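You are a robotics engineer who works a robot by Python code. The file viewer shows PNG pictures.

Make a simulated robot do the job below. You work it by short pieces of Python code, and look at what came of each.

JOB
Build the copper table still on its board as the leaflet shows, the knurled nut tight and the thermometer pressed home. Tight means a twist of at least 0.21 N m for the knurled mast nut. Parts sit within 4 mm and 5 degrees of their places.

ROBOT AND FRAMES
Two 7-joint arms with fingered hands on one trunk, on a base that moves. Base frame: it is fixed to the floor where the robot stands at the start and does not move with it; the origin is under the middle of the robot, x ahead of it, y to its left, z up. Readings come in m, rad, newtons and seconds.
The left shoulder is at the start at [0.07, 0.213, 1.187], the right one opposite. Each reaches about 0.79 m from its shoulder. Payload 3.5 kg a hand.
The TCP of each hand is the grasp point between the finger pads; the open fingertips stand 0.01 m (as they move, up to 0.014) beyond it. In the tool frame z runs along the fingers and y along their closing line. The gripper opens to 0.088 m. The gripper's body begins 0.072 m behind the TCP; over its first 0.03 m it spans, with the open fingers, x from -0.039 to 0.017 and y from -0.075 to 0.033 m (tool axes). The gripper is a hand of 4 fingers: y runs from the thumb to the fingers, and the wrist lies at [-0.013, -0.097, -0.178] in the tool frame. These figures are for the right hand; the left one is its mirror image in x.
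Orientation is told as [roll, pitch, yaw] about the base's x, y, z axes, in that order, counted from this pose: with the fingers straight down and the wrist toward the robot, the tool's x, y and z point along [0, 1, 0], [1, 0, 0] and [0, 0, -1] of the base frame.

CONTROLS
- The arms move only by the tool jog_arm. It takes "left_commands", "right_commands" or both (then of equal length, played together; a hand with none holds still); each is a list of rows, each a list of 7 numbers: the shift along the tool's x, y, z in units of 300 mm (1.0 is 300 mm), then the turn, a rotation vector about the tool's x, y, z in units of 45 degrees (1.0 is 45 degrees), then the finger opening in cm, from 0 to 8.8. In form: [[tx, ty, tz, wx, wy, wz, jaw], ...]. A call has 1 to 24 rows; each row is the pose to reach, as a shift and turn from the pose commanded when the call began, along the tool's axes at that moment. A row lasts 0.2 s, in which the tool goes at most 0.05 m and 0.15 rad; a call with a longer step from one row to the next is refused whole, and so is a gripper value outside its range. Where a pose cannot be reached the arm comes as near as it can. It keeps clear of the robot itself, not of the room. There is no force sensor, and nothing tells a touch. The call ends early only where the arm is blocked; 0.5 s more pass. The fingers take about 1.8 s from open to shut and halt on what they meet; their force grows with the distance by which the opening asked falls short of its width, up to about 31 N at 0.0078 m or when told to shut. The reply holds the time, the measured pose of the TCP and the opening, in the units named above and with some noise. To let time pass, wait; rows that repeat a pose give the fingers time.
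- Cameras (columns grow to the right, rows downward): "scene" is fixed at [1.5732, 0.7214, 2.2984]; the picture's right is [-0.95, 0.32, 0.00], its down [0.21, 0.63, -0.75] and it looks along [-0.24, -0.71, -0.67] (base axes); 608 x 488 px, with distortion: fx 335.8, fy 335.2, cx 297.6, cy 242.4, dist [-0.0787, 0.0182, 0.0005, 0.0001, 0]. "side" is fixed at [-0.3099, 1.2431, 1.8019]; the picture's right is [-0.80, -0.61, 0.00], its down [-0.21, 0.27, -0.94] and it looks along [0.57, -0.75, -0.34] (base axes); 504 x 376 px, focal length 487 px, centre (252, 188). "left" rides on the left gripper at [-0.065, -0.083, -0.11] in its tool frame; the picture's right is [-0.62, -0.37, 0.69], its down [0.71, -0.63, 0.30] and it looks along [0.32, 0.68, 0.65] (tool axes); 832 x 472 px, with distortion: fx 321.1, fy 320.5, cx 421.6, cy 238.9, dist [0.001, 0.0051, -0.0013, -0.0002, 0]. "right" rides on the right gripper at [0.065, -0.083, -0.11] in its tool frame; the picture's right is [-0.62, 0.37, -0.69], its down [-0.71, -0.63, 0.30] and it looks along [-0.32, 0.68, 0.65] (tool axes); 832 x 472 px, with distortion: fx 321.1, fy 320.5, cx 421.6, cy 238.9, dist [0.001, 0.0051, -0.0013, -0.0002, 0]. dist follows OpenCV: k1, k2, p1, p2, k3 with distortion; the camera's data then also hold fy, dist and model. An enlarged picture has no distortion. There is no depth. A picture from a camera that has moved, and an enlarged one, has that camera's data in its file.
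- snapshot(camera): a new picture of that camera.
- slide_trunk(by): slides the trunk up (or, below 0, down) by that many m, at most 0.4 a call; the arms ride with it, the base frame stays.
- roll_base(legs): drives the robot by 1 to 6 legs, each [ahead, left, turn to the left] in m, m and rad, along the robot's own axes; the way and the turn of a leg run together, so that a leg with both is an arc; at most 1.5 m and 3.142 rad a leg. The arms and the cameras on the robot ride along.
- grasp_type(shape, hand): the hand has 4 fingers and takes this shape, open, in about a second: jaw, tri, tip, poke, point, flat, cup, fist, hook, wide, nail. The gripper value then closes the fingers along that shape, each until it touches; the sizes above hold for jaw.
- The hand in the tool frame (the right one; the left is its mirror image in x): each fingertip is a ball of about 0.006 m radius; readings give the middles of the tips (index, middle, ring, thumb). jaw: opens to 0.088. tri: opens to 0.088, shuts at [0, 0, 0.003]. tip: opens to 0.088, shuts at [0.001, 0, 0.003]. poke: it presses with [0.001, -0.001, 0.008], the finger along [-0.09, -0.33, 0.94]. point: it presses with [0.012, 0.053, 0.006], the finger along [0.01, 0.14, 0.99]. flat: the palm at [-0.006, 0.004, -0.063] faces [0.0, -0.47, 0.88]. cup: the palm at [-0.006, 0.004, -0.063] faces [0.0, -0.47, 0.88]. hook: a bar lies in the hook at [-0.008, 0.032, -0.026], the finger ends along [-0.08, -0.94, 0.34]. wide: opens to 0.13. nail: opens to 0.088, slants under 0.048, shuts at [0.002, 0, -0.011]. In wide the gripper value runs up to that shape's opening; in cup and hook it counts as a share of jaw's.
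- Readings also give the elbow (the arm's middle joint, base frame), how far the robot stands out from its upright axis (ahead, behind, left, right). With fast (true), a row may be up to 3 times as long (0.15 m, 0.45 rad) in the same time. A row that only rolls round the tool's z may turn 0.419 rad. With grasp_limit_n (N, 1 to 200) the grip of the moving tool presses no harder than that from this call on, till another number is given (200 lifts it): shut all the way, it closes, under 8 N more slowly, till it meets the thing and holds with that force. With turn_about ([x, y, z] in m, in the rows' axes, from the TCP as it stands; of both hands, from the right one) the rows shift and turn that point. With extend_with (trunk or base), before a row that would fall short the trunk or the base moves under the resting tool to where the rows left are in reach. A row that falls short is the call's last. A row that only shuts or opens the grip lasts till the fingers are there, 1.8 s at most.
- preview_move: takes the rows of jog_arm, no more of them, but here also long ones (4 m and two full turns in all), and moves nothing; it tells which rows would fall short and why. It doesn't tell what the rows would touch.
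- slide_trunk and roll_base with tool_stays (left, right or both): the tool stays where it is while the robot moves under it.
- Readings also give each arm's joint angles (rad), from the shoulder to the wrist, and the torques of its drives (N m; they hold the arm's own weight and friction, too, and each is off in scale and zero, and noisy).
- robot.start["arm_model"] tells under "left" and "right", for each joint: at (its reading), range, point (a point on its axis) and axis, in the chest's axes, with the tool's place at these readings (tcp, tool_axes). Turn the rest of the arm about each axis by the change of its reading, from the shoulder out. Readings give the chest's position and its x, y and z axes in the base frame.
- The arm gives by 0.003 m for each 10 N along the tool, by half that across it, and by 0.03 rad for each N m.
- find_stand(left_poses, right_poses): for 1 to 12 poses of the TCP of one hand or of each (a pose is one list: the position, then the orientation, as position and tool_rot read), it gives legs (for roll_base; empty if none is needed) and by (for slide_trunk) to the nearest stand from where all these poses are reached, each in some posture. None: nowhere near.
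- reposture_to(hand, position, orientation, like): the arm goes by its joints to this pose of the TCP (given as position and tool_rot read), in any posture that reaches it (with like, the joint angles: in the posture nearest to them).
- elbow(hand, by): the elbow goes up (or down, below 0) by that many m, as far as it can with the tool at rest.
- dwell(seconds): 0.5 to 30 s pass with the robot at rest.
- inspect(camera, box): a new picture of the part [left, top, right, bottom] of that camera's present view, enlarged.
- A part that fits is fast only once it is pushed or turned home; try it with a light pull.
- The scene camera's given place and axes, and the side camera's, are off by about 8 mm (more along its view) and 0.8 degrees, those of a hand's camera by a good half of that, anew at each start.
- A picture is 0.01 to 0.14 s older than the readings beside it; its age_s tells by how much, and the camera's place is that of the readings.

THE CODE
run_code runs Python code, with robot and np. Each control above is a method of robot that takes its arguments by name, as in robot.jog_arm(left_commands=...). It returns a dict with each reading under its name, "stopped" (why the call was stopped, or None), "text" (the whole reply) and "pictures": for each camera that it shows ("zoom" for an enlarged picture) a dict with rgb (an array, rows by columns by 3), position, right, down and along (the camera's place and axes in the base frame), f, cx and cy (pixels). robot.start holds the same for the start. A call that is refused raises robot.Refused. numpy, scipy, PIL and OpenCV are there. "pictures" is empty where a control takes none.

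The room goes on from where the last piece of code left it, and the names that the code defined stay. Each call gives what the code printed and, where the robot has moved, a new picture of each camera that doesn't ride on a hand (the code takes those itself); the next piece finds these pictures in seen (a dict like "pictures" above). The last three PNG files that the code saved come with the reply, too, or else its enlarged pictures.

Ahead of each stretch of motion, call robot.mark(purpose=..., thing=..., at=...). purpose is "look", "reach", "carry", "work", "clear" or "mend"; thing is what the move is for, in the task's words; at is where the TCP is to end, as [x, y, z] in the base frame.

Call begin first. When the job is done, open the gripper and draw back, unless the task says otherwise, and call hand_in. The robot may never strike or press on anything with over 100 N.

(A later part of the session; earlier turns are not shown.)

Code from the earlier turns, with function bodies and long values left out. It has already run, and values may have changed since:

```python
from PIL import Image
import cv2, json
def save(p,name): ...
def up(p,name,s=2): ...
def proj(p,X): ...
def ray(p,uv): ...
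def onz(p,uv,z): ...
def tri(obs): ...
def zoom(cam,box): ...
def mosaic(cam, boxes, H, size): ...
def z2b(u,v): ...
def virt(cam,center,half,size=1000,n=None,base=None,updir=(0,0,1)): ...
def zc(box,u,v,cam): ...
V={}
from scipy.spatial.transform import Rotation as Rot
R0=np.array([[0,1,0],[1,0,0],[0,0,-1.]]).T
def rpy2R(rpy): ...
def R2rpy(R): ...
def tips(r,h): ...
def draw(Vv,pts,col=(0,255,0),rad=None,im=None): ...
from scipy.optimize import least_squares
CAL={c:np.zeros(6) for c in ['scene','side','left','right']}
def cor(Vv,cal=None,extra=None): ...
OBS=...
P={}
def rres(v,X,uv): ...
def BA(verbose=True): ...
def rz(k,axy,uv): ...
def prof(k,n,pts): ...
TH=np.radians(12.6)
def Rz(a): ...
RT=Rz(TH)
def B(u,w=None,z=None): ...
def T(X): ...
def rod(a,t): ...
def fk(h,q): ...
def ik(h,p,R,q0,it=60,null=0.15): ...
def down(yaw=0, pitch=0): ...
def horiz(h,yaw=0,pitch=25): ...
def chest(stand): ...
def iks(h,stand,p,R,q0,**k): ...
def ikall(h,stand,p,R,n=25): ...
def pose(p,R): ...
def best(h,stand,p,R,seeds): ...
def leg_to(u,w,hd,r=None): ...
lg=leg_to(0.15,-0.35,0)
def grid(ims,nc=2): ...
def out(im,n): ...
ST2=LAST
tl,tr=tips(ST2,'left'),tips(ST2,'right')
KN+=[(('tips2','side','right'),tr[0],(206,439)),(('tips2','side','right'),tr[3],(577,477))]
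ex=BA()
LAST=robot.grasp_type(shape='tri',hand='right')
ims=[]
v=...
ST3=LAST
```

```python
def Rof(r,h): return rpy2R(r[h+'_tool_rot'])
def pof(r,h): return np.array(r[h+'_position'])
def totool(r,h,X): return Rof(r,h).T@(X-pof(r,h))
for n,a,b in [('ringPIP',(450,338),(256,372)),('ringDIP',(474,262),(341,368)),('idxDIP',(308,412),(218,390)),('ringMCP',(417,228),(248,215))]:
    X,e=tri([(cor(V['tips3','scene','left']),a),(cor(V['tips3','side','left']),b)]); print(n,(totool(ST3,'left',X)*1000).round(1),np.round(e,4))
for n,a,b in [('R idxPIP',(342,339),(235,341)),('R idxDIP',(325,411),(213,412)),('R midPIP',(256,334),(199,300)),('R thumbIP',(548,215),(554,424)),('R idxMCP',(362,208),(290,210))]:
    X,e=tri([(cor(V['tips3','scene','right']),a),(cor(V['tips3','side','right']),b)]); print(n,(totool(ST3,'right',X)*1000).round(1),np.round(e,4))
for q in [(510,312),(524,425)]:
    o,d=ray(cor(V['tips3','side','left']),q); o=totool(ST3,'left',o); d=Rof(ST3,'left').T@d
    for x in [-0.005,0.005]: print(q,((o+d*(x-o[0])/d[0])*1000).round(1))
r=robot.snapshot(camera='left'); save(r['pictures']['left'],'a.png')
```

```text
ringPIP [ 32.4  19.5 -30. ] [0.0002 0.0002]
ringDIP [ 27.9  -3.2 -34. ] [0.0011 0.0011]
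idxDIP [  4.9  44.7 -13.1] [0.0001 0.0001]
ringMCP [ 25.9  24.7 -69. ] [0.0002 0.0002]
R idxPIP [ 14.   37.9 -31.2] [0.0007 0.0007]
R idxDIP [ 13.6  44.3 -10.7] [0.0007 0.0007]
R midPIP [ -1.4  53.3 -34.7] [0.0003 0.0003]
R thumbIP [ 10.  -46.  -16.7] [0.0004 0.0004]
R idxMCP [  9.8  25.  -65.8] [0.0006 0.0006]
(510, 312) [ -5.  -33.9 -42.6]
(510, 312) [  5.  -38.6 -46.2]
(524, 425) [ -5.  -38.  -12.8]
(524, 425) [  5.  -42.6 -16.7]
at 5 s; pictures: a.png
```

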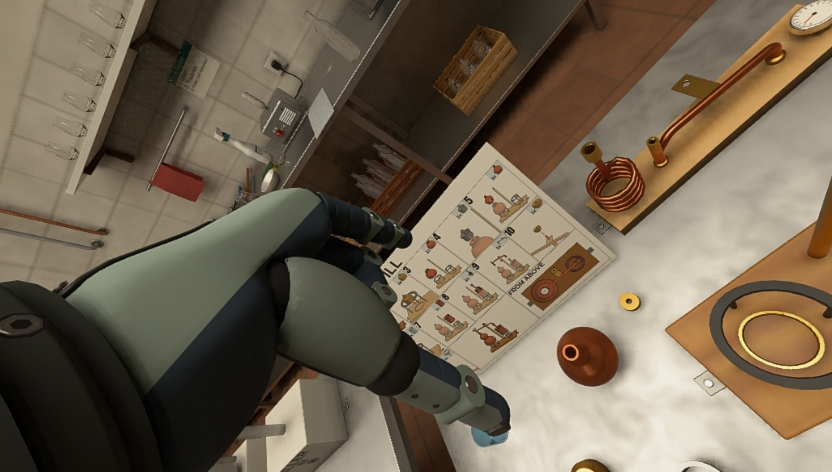

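```python
from scipy.spatial.transform import Slerp
JAW={'left':8.8,'right':8.8}
def path(p0,R0_,wps,vmax=0.042,wmax=0.135,vend=0.008,acc=0.016,rnd=0.05,v0=None):
    """wps: list of (p,R[,vlimit on the leg to it]); corners rounded; returns list of (p,R) one per row"""
    Ps=[np.array(p0,float)]+[np.array(w[0],float) for w in wps]; Rs=[R0_]+[w[1] for w in wps]
    VL=[w[2] if len(w)>2 else vmax for w in wps]
    n=len(wps); N=200
    L=[max(np.linalg.norm(Ps[i+1]-Ps[i]),0.25*Rot.from_matrix(Rs[i].T@Rs[i+1]).magnitude(),1e-5) for i in range(n)]
    X=[np.r_[Ps[i],Rot.from_matrix(Rs[i]@R0_.T).as_rotvec()] for i in range(n+1)]
    pts=[X[0]];vl=[VL[0]]
    rr=rnd if not np.isscalar(rnd) else [rnd]*(n-1)
    cut=[0]+[min(rr[i],L[i]*(0.5 if i>0 else 0.8),L[i+1]*(0.5 if i<n-2 else 0.8)) for i in range(n-1)]+[0]
    for i in range(n):
        a=X[i]+(X[i+1]-X[i])*cut[i]/L[i]; b=X[i+1]-(X[i+1]-X[i])*cut[i+1]/L[i]
        for t in np.linspace(0,1,N)[1:]: pts.append(a+(b-a)*t); vl.append(VL[i])
        if i<n-1:
            c=X[i+1]+(X[i+2]-X[i+1])*cut[i+1]/L[i+1]
            for t in np.linspace(0,1,N//2)[1:]: pts.append((1-t)**2*b+2*t*(1-t)*X[i+1]+t*t*c); vl.append(VL[i]*(1-t)+VL[i+1]*t)
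    pts=np.array(pts); vl=np.array(vl)
    dp=np.linalg.norm(np.diff(pts[:,:3],axis=0),axis=1); rs=Rot.from_rotvec(pts[:,3:]); da=(rs[1:]*rs[:-1].inv()).magnitude()
    ds=np.maximum(np.maximum(dp,da*vmax/wmax),1e-9); s=np.r_[0,np.cumsum(ds)]
    v=vl.copy(); v[0]=min(v[0],vend if v0 is None else v0); v[-1]=min(v[-1],vend)
    for i in range(1,len(v)): v[i]=min(v[i],np.sqrt(v[i-1]**2+2*acc*ds[i-1]))
    for i in range(len(v)-2,-1,-1): v[i]=min(v[i],np.sqrt(v[i+1]**2+2*acc*ds[i]))
    t=np.r_[0,np.cumsum(ds/(0.5*(v[1:]+v[:-1])))]; k=max(1,int(np.ceil(t[-1]-1e-6)))
    o=[]
    for tt in np.linspace(0,t[-1],k+1)[1:]:
        x=np.array([np.interp(tt,t,pts[:,j]) for j in range(6)]); o.append((x[:3],Rot.from_rotvec(x[3:]).as_matrix()@R0_))
    return o
def rows(p0,R0_,ps,jaw):
    js=jaw if not np.isscalar(jaw) else [jaw]*len(ps)
    return [[float(x) for x in np.r_[R0_.T@(p-p0)/0.3,Rot.from_matrix(R0_.T@R).as_rotvec()/(np.pi/4),j]] for (p,R),j in zip(ps,js)]
def cur(h): return pof(LAST,h),Rof(LAST,h)
def show(h):
    p,R=cur(h); e=np.degrees(Rot.from_matrix(RT.T@R@R0.T).as_euler('xyz'))
    print(h,'t',LAST['t'],'T',T(p).round(4),'rpy',e.round(1),'w',LAST[h+'_gripper_width'],'q',LAST[h+'_joint angles'],'tq',LAST[h+'_joint torques'],'stop',LAST['stopped'])
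def play(plans,preview=False,**kw):
    """plans: {hand:(list of (p,R), jaw or list)}"""
    global LAST
    n=max(len(v[0]) for v in plans.values()); full={}
    for h,(ps,j) in plans.items():
        js=[j]*len(ps) if np.isscalar(j) else list(j)
        full[h]=([cur(h)]+list(ps)+[ps[-1]]*(n-len(ps)),js+[js[-1]]*(n-len(ps)))
    if preview:
        idx=np.unique(np.linspace(1,n,min(n,24)).round().astype(int))
        r=robot.preview_move(**{h+'_commands':rows(*ps[0],[ps[i] for i in idx],[js[i-1] for i in idx]) for h,(ps,js) in full.items()}); print(n,'rows;',r['text'][:900]); return r
    for a in range(0,n,24):
        b=min(n,a+24)
        LAST=robot.jog_arm(**{h+'_commands':rows(*ps[a],ps[a+1:b+1],js[a:b]) for h,(ps,js) in full.items()},**kw)
        for h in full: JAW[h]=full[h][1][b-1]
        if LAST['stopped']: print('STOPPED',LAST['stopped']); break
    extra=[l for l in LAST['text'].split('\n') if not l.startswith(('t:','left_','right_','trunk','robot x','stands','chest'))]
    if extra: print(extra)
    for h in full: show(h)
    return LAST
def go(h,wps,jaw=None,preview=False,opts={},**kw):
    ps=path(*cur(h),wps,**kw)
    return play({h:(ps,JAW[h] if jaw is None else jaw)},preview,**opts)
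def grip(h,jaw,**kw):
    global LAST
    LAST=robot.jog_arm(**{h+'_commands':[[0,0,0,0,0,0,jaw]]},**kw); JAW[h]=jaw; show(h); print(np.round(np.array(LAST[h+'_fingertips'])*1000,1).tolist())
def mark(p,t,at): robot.mark(purpose=p,thing=t,at=[float(x) for x in at])
def Ry(d): return Rot.from_euler('y',d,degrees=True).as_matrix()
def Rx(d): return Rot.from_euler('x',d,degrees=True).as_matrix()
UP=np.array([0,0,1.])
Rb=down(0)@Ry(8); print(RT.T@Rb)
gb=P['wick']-[0,0,0.0111]-Rb@np.array([-0.001,0,0.003])
wp=[(gb+0.12*UP,Rb),(gb+0.03*UP,Rb)]
go('left',wp,jaw=3.0,preview=True)
```

```text
[[ 0.          1.          0.        ]
 [ 0.99026807 -0.          0.1391731 ]
 [ 0.1391731   0.         -0.99026807]]
13 rows; every row is in reach
left fingertips at the last pose, as now bent (base frame): [[0.641, 0.147, 0.813], [0.589, 0.138, 0.856], [0.584, 0.15, 0.865], [0.544, 0.126, 0.815]]
at 5 s; pictures: scene, side
```

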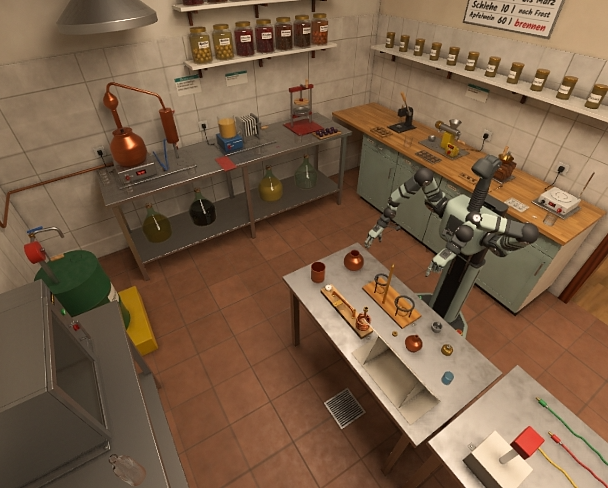

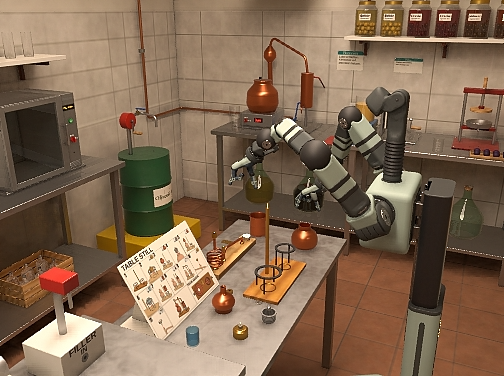

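```python
mark('reach','burner',gb)
go('left',wp,jaw=3.0)
print(LAST['left_fingertips'])
def circ(c,r,n=60,R=None):
    a=np.linspace(0,2*np.pi,n); Q=np.c_[r*np.cos(a),r*np.sin(a),0*a]
    return np.asarray(c)+(Q if R is None else Q@R.T)
def poly(v,im,X,col=(0,255,0),dash=True):
    uv=proj(v,X)
    for i in range(0,len(uv)-1,2 if dash else 1):
        cv2.line(im,tuple((uv[i]*16).astype(int).tolist()),tuple((uv[i+1]*16).astype(int).tolist()),col,1,cv2.LINE_AA,4)
    return im
SNAP={}
def look(tag,c,half,cams,h=None,circs=(),pts=(),size=700,name='a',nc=2):
    ims=[]; SNAP[tag]=LAST
    for cam in cams:
        v=virt(cam,c,half if not isinstance(half,dict) else half[cam],size=size); V[tag,cam]=v; cv=cor(v); im=v['rgb'].copy()
        if h: draw(cv,tips(LAST,h),rad=0.006,im=im,col=(0,255,255))
        for cc in circs: poly(cv,im,circ(cc[0],cc[1],R=cc[2] if len(cc)>2 else None))
        if len(pts): draw(cv,np.array(pts),im=im)
        ims.append(im)
    out(grid(ims,nc),name)
w=P['wick']
look('b1',w+0.02*UP,0.06,['scene','side','left'],'left',[(w,0.0032),(w-0.0095*UP,0.0078),(w-0.018*UP,0.0203)])
```

```text
["left joints allow a turn about the tool's z of: [3.84, -3.84]"]
left t 8.4 T [0.6103 0.005  0.8151] rpy [ 7.8  0.  -0.1] w 0.0311 q [1.915, 1.108, 0.513, 1.972, 0.34, 0.618, -1.066] tq [14.09, -3.41, 3.21, 0.61, -0.5, 0.43, 0.17] stop None
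[[0.0003, 0.0193, 0.0024], [0.0073, -0.003, -0.0387], [0.0214, -0.0061, -0.0454], [-0.0001, -0.021, 0.0017]]
at 8 s; pictures: scene, side, a.png
```

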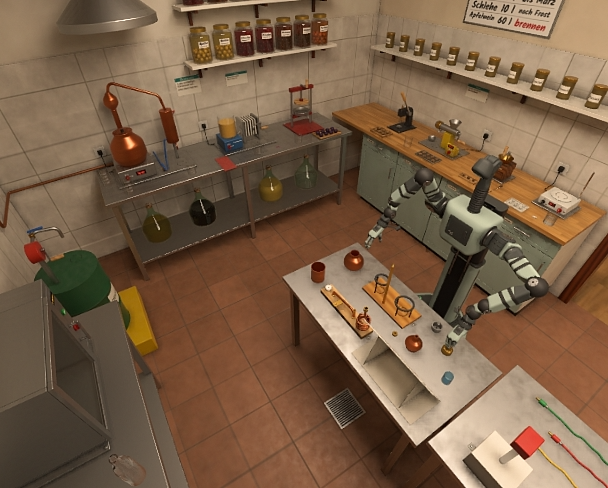

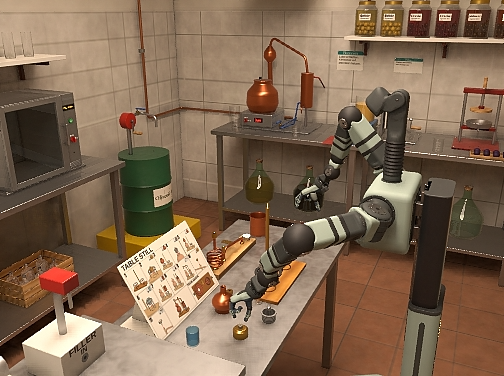

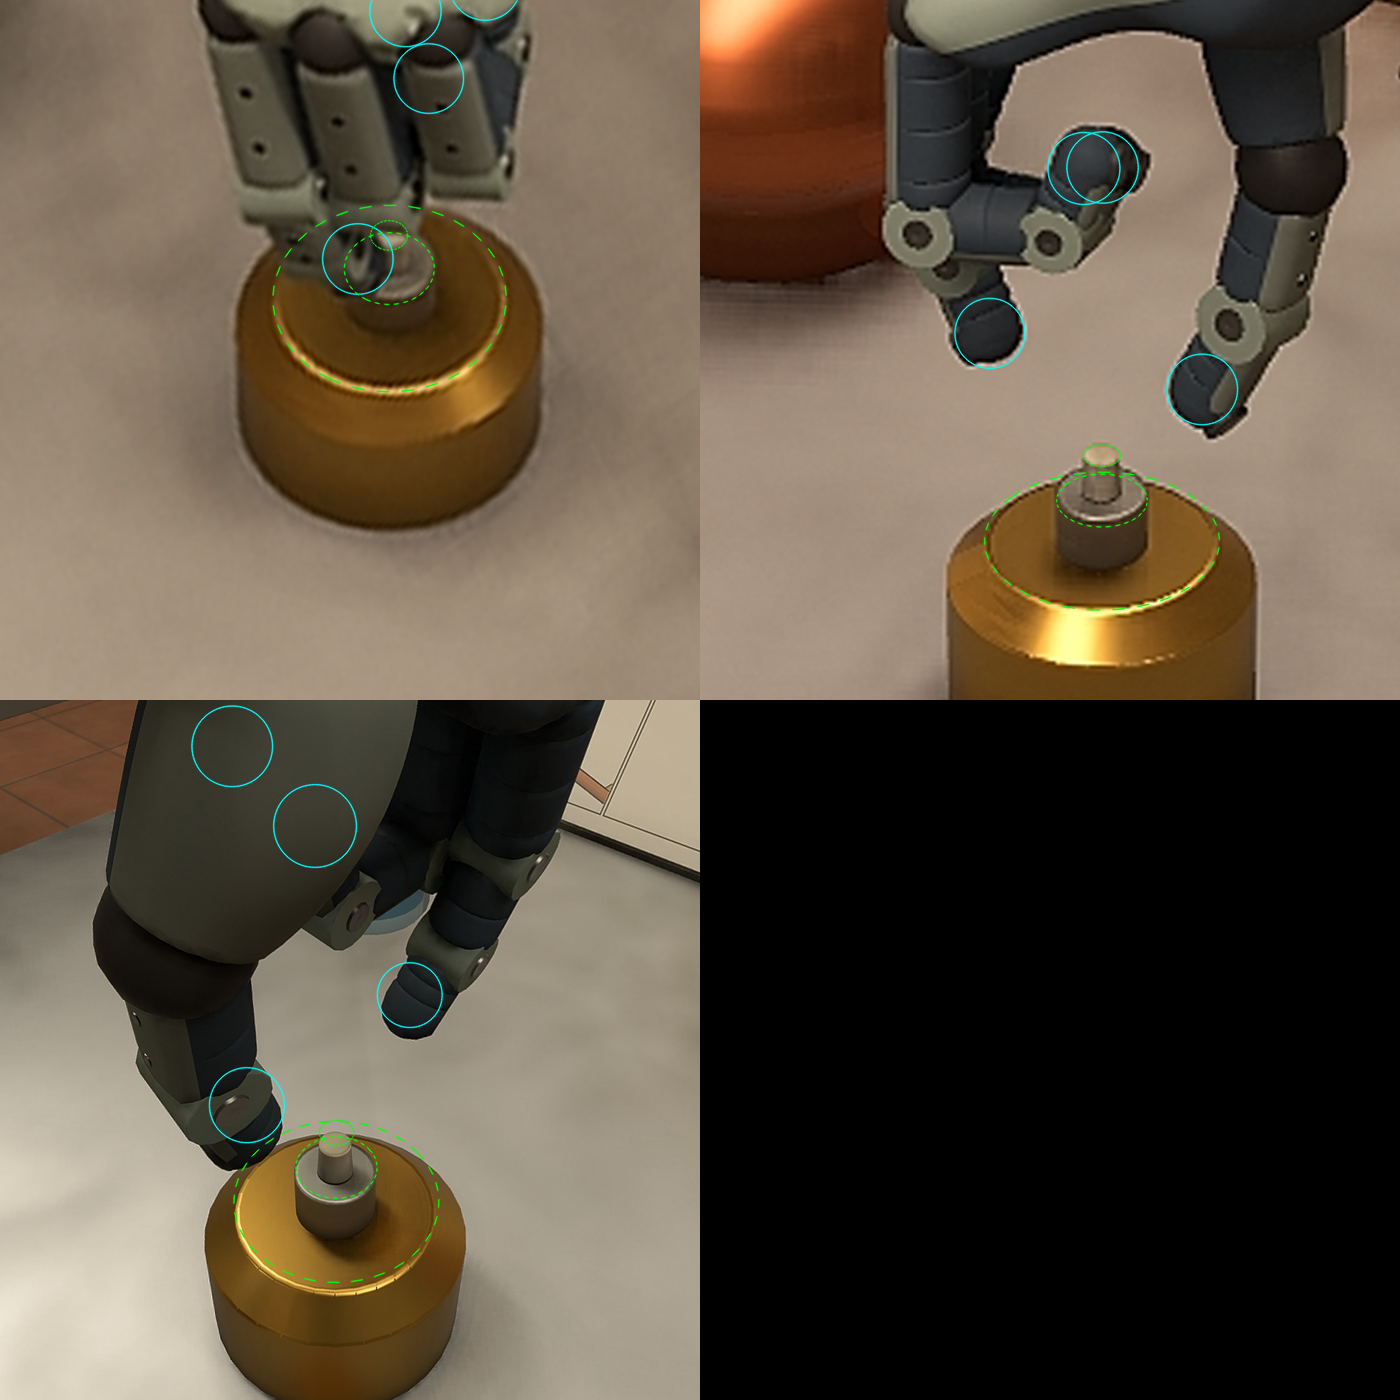

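```python
OBS['b1','left']=dict(wick=(335,443))
tl=tips(LAST,'left')
KN+=[(('b1','side'),tl[0],(288,330)),(('b1','side'),tl[3],(505,392)),(('b1','left'),tl[0],(412,306))]
ex=BA(False); print({c:(CAL[c]*1000).round(1).tolist() for c in CAL}); print(T(P['wick']).round(4),P['rNLb'][2])
gb=P['wick']-[0,0,0.0114]-Rb@np.array([0.0,0,0.0022])
mark('reach','burner',gb)
go('left',[(gb,Rb)],vmax=0.015,vend=0.004,acc=0.006)
grip('left',0,grasp_limit_n=14)
w=P['wick']
look('b2',w+0.01*UP,0.06,['scene','side','left'],'left',[(w,0.0032),(w-0.0095*UP,0.0078),(w-0.018*UP,0.0203)])
```

```text
{'scene': [3.7, 5.2, -1.6, -6.8, -11.2, 11.5], 'side': [-0.7, -2.8, 8.7, -2.1, -4.6, 1.5], 'left': [-1.3, -0.4, 1.4, 11.5, 3.2, -3.5], 'right': [-3.3, -4.2, 1.0, -0.2, 0.2, -4.4]}
[0.6086 0.0041 0.7923] 0.7425781184922016
["left joints allow a turn about the tool's z of: [3.84, -4.189]"]
left t 9.8 T [0.6067 0.0012 0.7837] rpy [ 7.9  0.  -0.1] w 0.0311 q [1.798, 1.052, 0.503, 1.913, 0.215, 0.639, -1.086] tq [13.83, -1.85, 2.9, 0.68, -0.64, 0.28, 0.12] stop None
left t 11.3 T [0.6067 0.0012 0.7835] rpy [ 7.8  0.  -0.2] w 0.0139 q [1.798, 1.052, 0.503, 1.911, 0.215, 0.639, -1.086] tq [13.58, -2.51, 3.12, 0.35, -0.58, 0.4, 0.1] stop None
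[[-0.3, 12.5, 2.3], [7.1, -2.7, -41.2], [20.9, -5.8, -48.1], [0.0, -11.3, 2.4]]
at 11 s; pictures: scene, side, a.png
```

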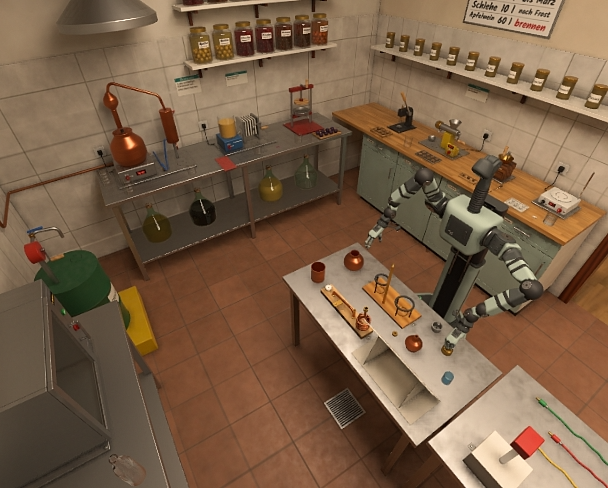

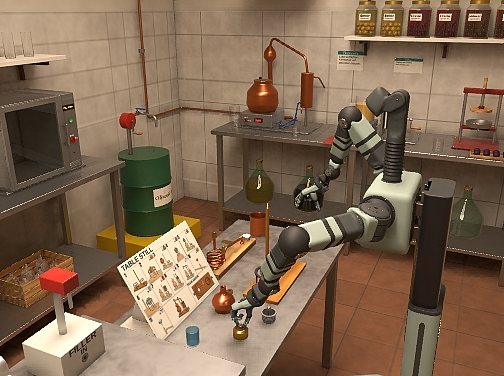

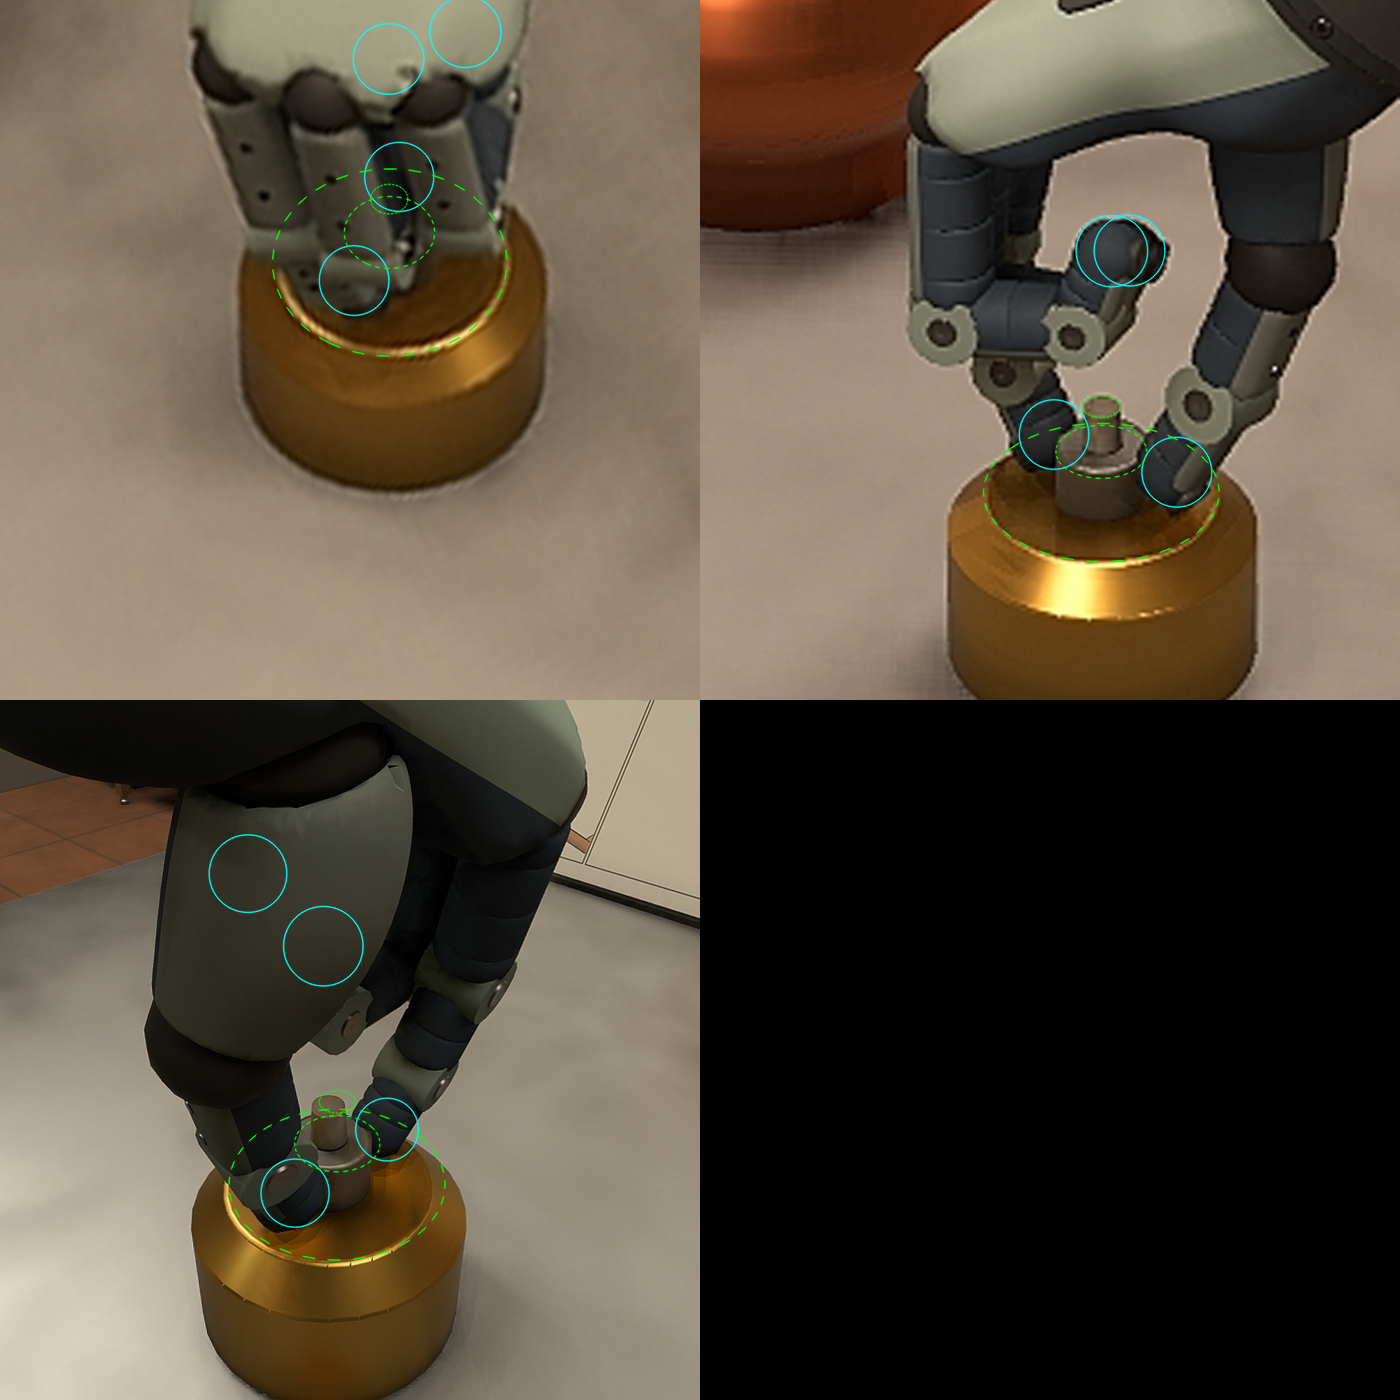

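```python
def meas(h): return pof(LAST,h),Rof(LAST,h)
CMD={'right':meas('right'),'left':(gb-B(0.0012,0.0005,0.0003),Rb)}
def cur(h): return CMD[h]
_play=play
def play(plans,preview=False,**kw):
    r=_play(plans,preview,**kw)
    if not preview:
        for h,(ps,j) in plans.items():
            CMD[h]=meas(h) if r['stopped'] else ps[-1]
            p,R=meas(h); print('  meas-cmd mm',(T(p-CMD[h][0])*1000).round(1),'deg',np.degrees(T(Rot.from_matrix(R@CMD[h][1].T).as_rotvec())).round(2))
    return r
def shift(h,d,**kw):
    p,R=cur(h); return go(h,[(p+np.asarray(d),R)],**kw)
A=P['brassL'].copy()
mark('carry','burner',[A[0],A[1],0.80])
shift('left',0.02*UP,vmax=0.012,vend=0.004,acc=0.005)
w=P['wick']+pof(LAST,'left')-pof(SNAP['b2'],'left')
look('b3',w-0.01*UP,0.06,['scene','side','left'],'left',[(w,0.0032),(w-0.0095*UP,0.0078),(w-0.018*UP,0.0203),(w-0.051*UP,0.027)])
```

```text
["left joints allow a turn about the tool's z of: [3.84, -3.84]"]
left t 12.4 T [0.6074 0.0033 0.7828] rpy [8. 0. 0.] w 0.0122 q [1.854, 1.098, 0.531, 1.953, 0.297, 0.634, -1.086] tq [14.22, -3.69, 3.21, 0.06, -0.59, 0.35, 0.18] stop None
  meas-cmd mm [-1.  -0.3  0.8] deg [-0.21  0.   -0.22]
at 12 s; pictures: scene, side, a.png
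```

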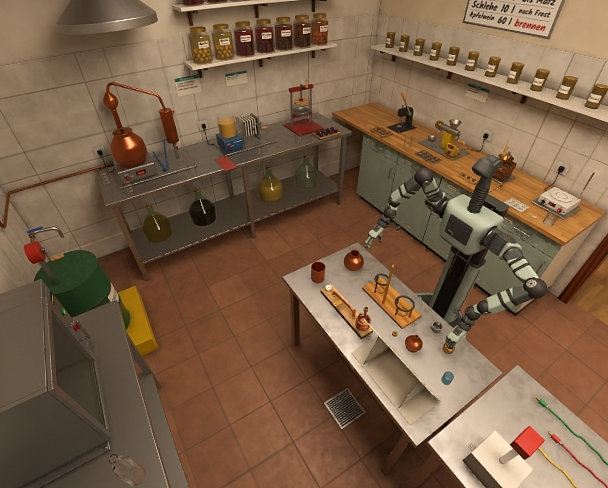

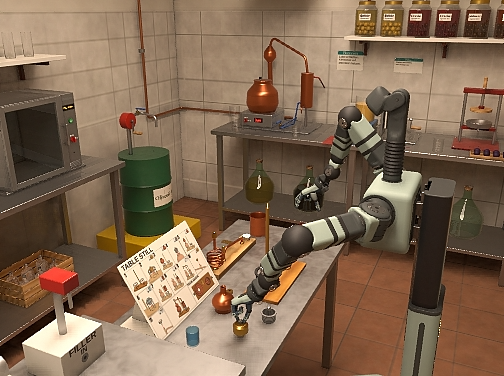

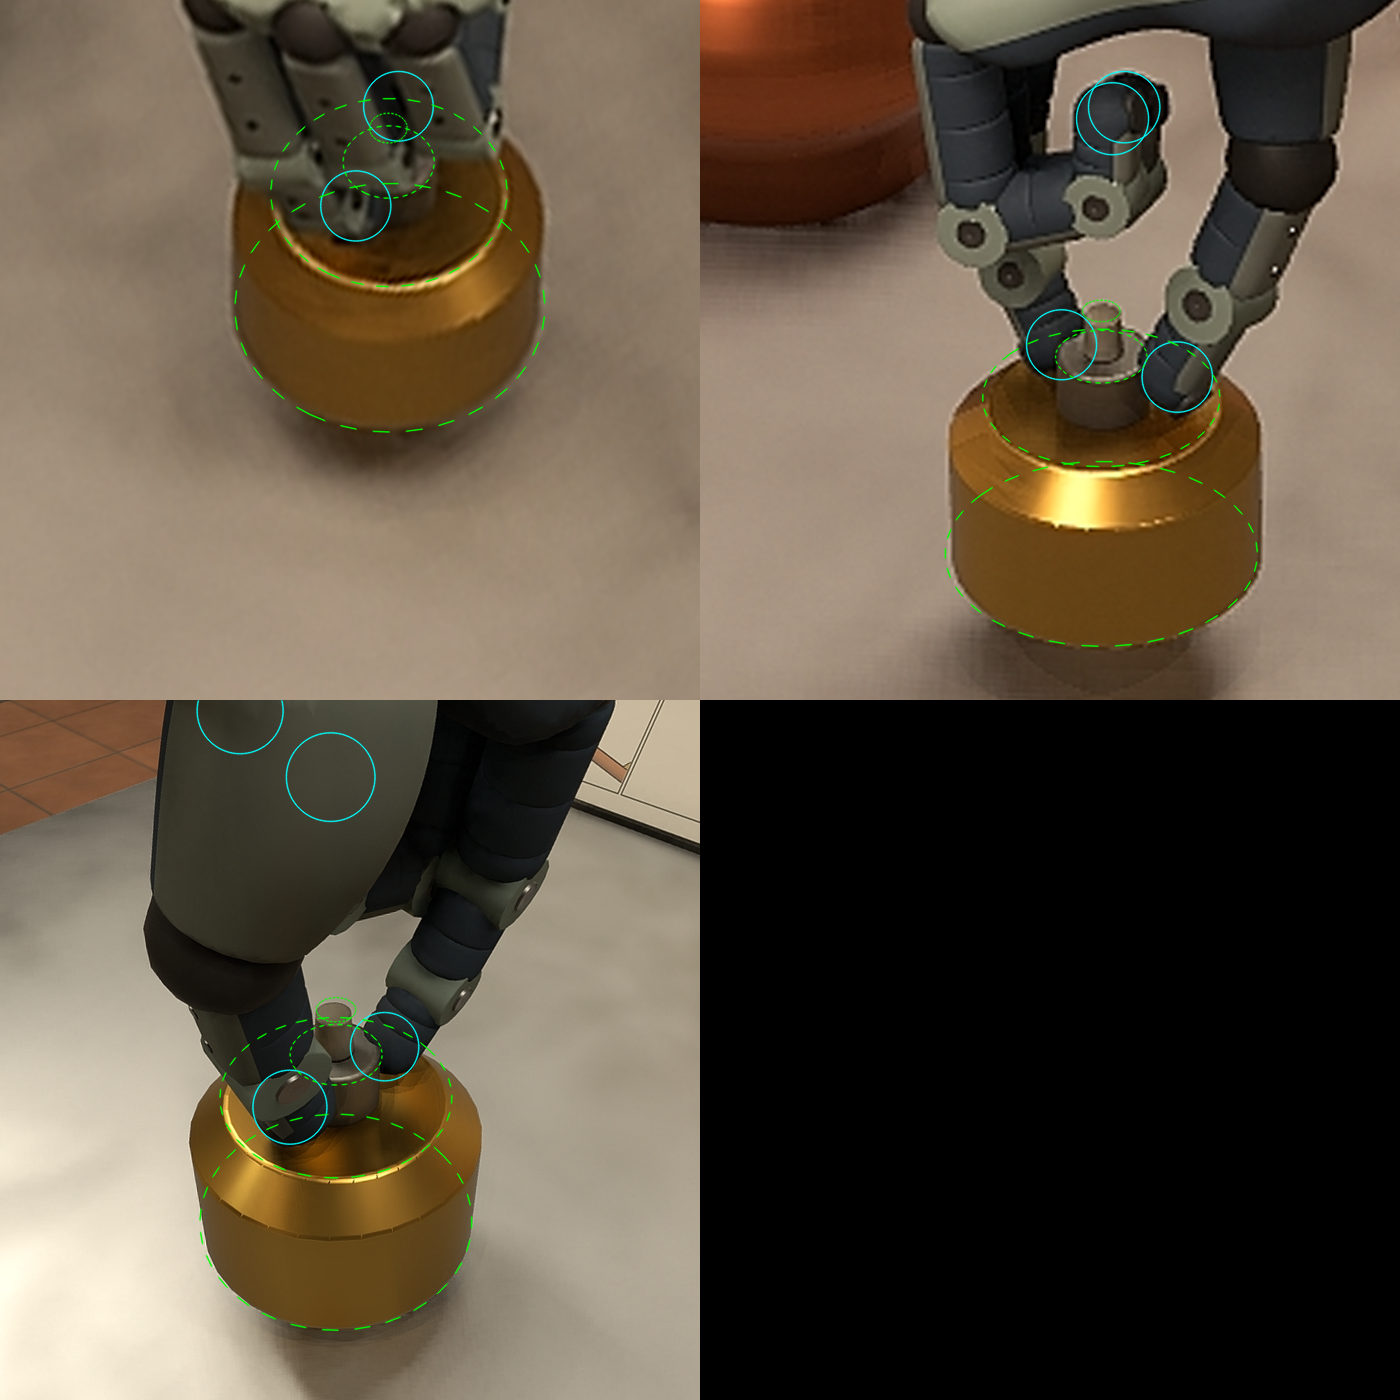

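```python
def show(h):
    p,R=meas(h); e=np.degrees(Rot.from_matrix(RT.T@R@R0.T).as_euler('xyz'))
    print(h,'t',LAST['t'],'T',T(p).round(4),'rpy',e.round(1),'w',LAST[h+'_gripper_width'],'q',LAST[h+'_joint angles'],'tq',LAST[h+'_joint torques'],'stop',LAST['stopped'])
ZT=P['wick'][2]-0.0512; ZB=P['brassL'][2]-0.0022; print('table',ZT,'board',ZB,P['mastfoot'][2])
off=P['wick']-pof(SNAP['b2'],'left')
A=P['brassL'].copy()
pb=np.array([A[0],A[1],ZB+0.0512])-off
p,R=cur('left')
wp=[(np.r_[p[:2],0.905],Rb),(np.r_[pb[:2],0.905],Rb),(pb+0.012*UP,Rb,0.022)]
mark('carry','burner',pb)
go('left',wp,vmax=0.035,vend=0.005,acc=0.01,rnd=[0.06,0.035])
w=pof(LAST,'left')+off
look('b4',w-0.01*UP,0.07,['scene','side','left'],'left',[(w,0.0032),(w-0.018*UP,0.0203),(w-0.051*UP,0.027),(A,0.033)])
print(T(w-A))
```

```text
table 0.741123335744832 board 0.7567172132829978 0.7574676868113027
["left joints allow a turn about the tool's z of: [3.491, -0.873]"]
left t 16.8 T [ 0.6319 -0.301   0.8108] rpy [8.1 0.1 0. ] w 0.0 q [1.717, -0.019, 0.829, 1.719, 1.044, 0.579, 0.147] tq [20.08, 1.77, 2.62, -0.18, 0.25, 0.47, 0.13] stop None
  meas-cmd mm [-0.1 -1.  -0.3] deg [0.08 0.06 0.01]
[-0.00014509 -0.00098509  0.06070612]
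at 17 s; pictures: scene, side, a.png
```

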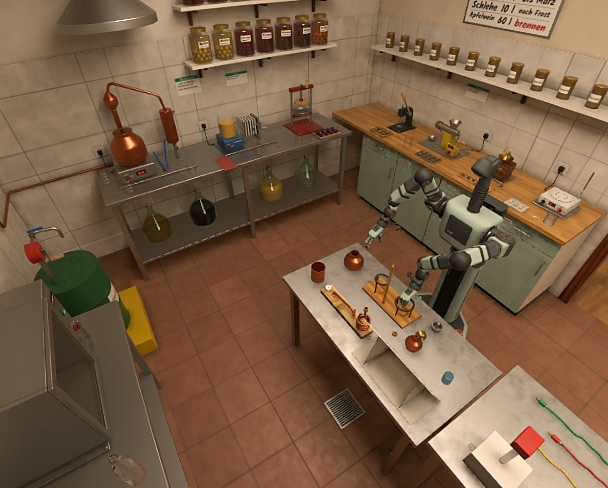

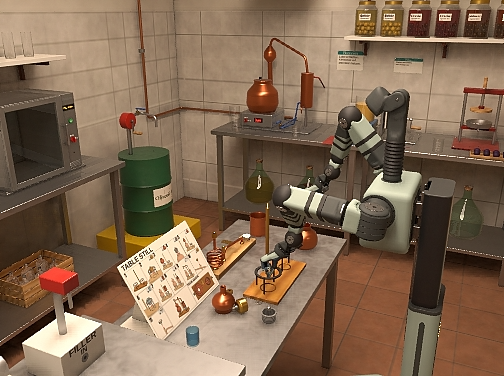

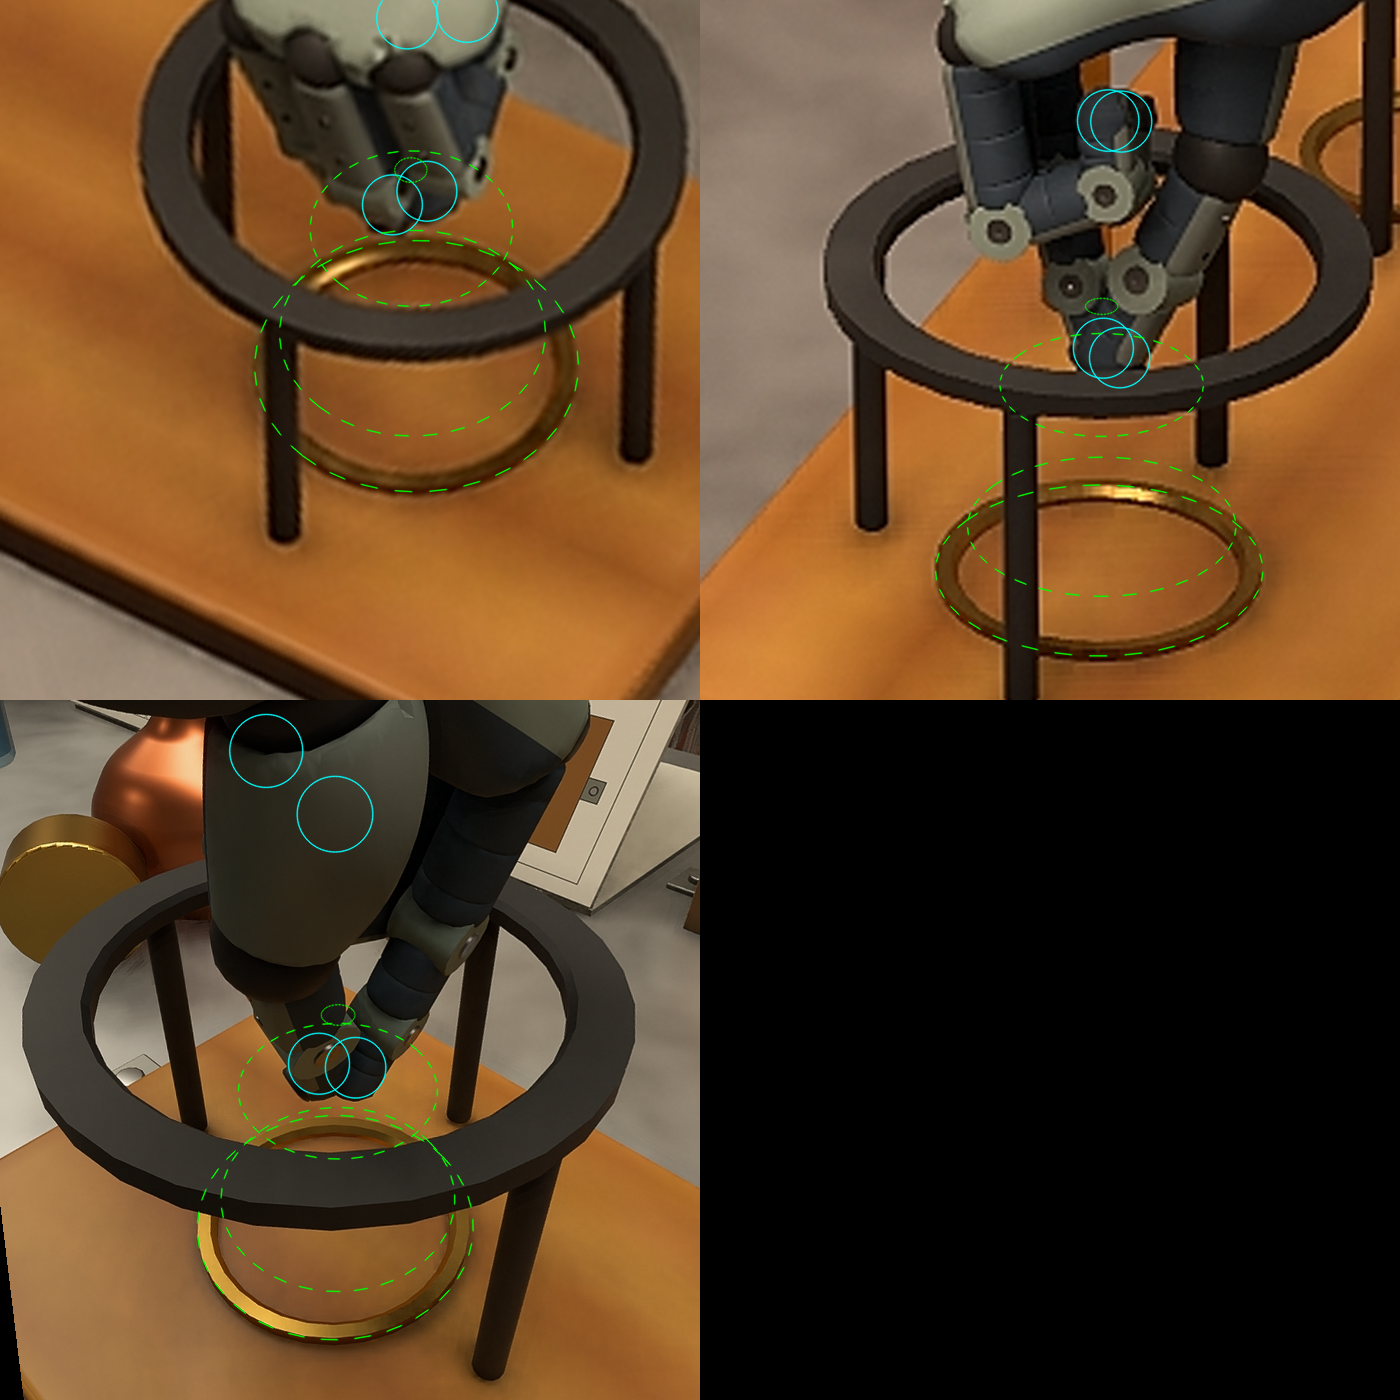

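```python
cs=[(P['helmet'],0.011),(P['knob'],0.006),(P['nut'],0.0144),(P['helmet']-0.098*UP,0.0333)]
look('m1',B(0.67,-0.14,0.77),0.14,['scene','side','left'],None,cs,size=900)
```

```text
at 17 s; pictures: a.png
```

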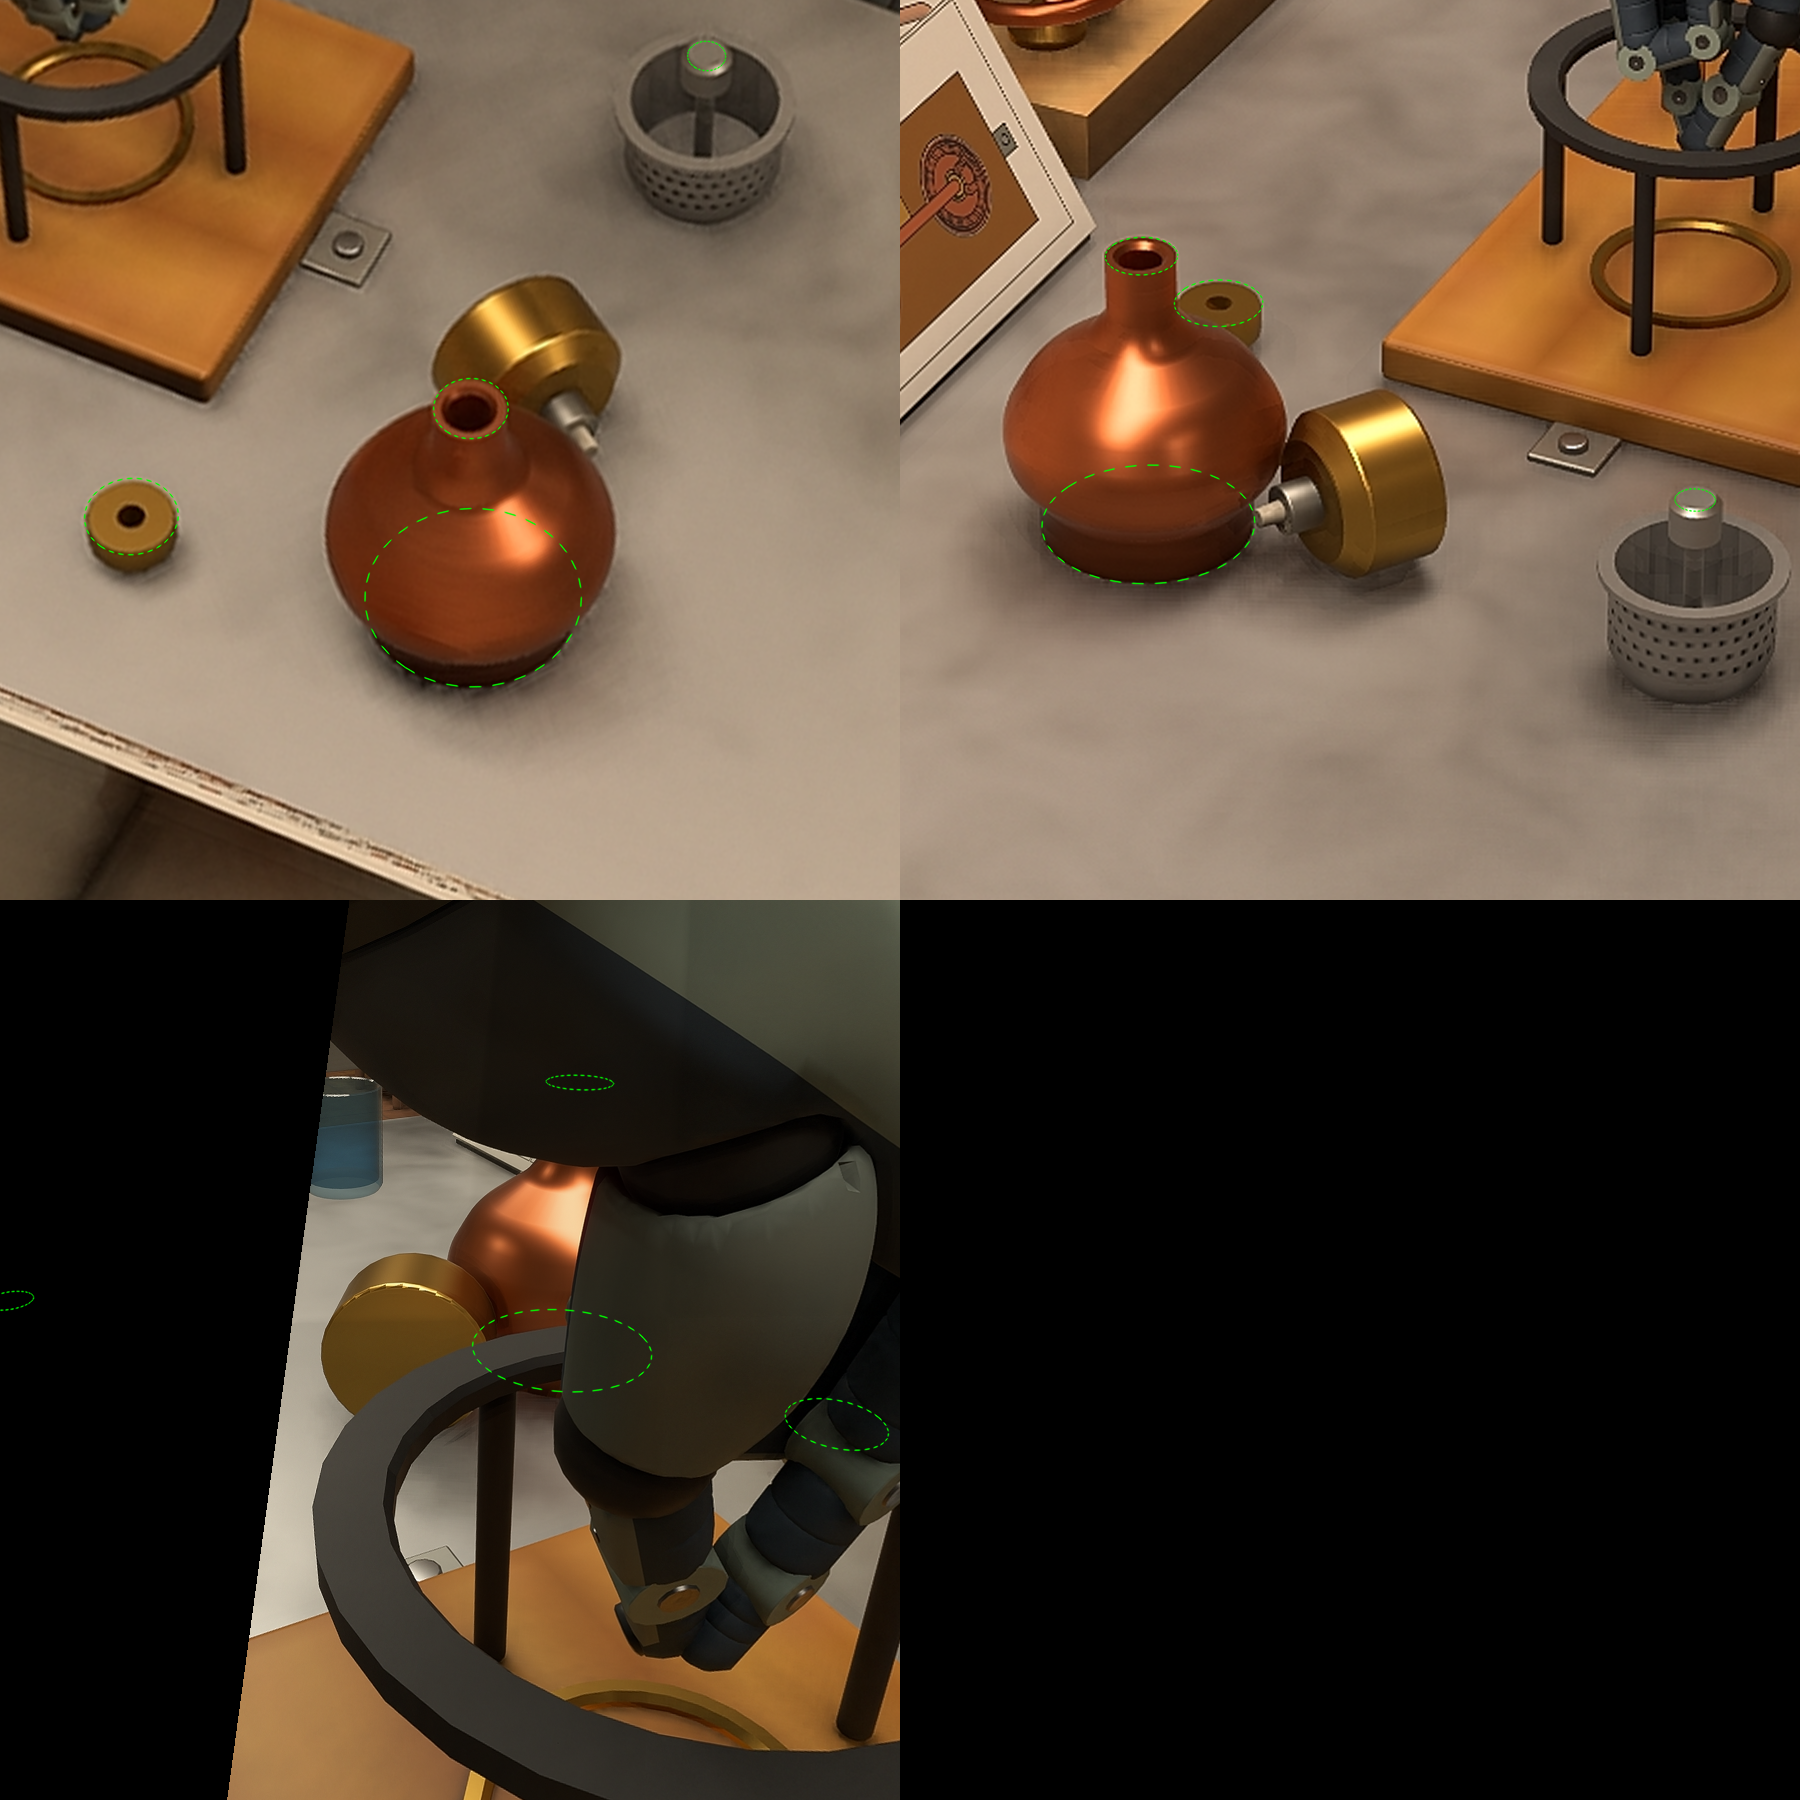

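```python
wt,e=tri([(cor(V['m1','scene']),(592,449)),(cor(V['m1','side']),(358,518))]); print(T(wt),e)
def basis(a):
    a=a/np.linalg.norm(a); x=np.cross([0,1,0] if abs(a[1])<0.9 else [1,0,0],a); x/=np.linalg.norm(x); return np.c_[x,np.cross(a,x),a]
PROF={'burner':[(0.027,0.001),(0.027,0.025),(0.0203,0.0333),(0.0078,0.0333),(0.0078,0.0417),(0.0032,0.0512)]}
def partc(n,base,ax): 
    Rr=basis(np.array(ax,float)); return [(base+Rr[:,2]*z,r,Rr) for r,z in PROF[n]]
def dist2circ(v,c,r,Rr,uv):
    q=proj(v,circ(c,r,400,Rr)); return np.min(np.linalg.norm(q-uv,axis=1))
pts=[('side',0,(546,500)),('side',0,(530,435)),('side',0,(500,396)),('side',0,(541,545)),('side',1,(470,520)),('side',1,(456,460)),('side',1,(430,420)),('side',1,(468,565)),
('left',0,(322,455)),('left',0,(350,400)),('left',0,(400,386)),('left',0,(450,408)),('left',0,(480,440)),('left',0,(340,497)),
('scene',0,(520,279)),('scene',0,(470,305)),('scene',0,(440,345)),('scene',1,(560,335)),('scene',1,(510,362))]
def f(x):
    ax=np.array([np.cos(x[3])*np.cos(x[4]),np.sin(x[3])*np.cos(x[4]),np.sin(x[4])]); cs=partc('burner',x[:3],ax)
    r=[dist2circ(cor(V['m1',c]),*cs[i],uv) for c,i,uv in pts]
    return np.r_[r,(x[:3]+ax*0.0512-wt)*3000]
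s=least_squares(f,np.r_[wt-B(0.7,0.7,0)*0.051,np.radians(57),0],x_scale=[.001,.001,.001,.02,.02]); x=s.x
print(T(x[:3]),np.degrees(x[3]-TH),np.degrees(x[4]),s.fun.round(1))
bax=np.array([np.cos(x[3])*np.cos(x[4]),np.sin(x[3])*np.cos(x[4]),np.sin(x[4])]); bbase=x[:3]
look('m2',bbase+0.02*bax,0.06,['scene','side','left'],None,partc('burner',bbase,bax))
```

```text
[ 0.6883732  -0.09348189  0.76837955] [np.float64(0.00033451395209076716), np.float64(0.00033451395209069284)]
[ 0.65991234 -0.13640236  0.76452358] 54.40357460144358 4.042139914871134 [ 2.9  3.7  4.1  1.4  4.3  4.4  3.7  1.3  4.   2.7  0.4  3.9  1.8  3.5  3.5  3.9  0.8  2.1  2.4  4.6 -3.2 -0.7]
at 17 s; pictures: a.png
```

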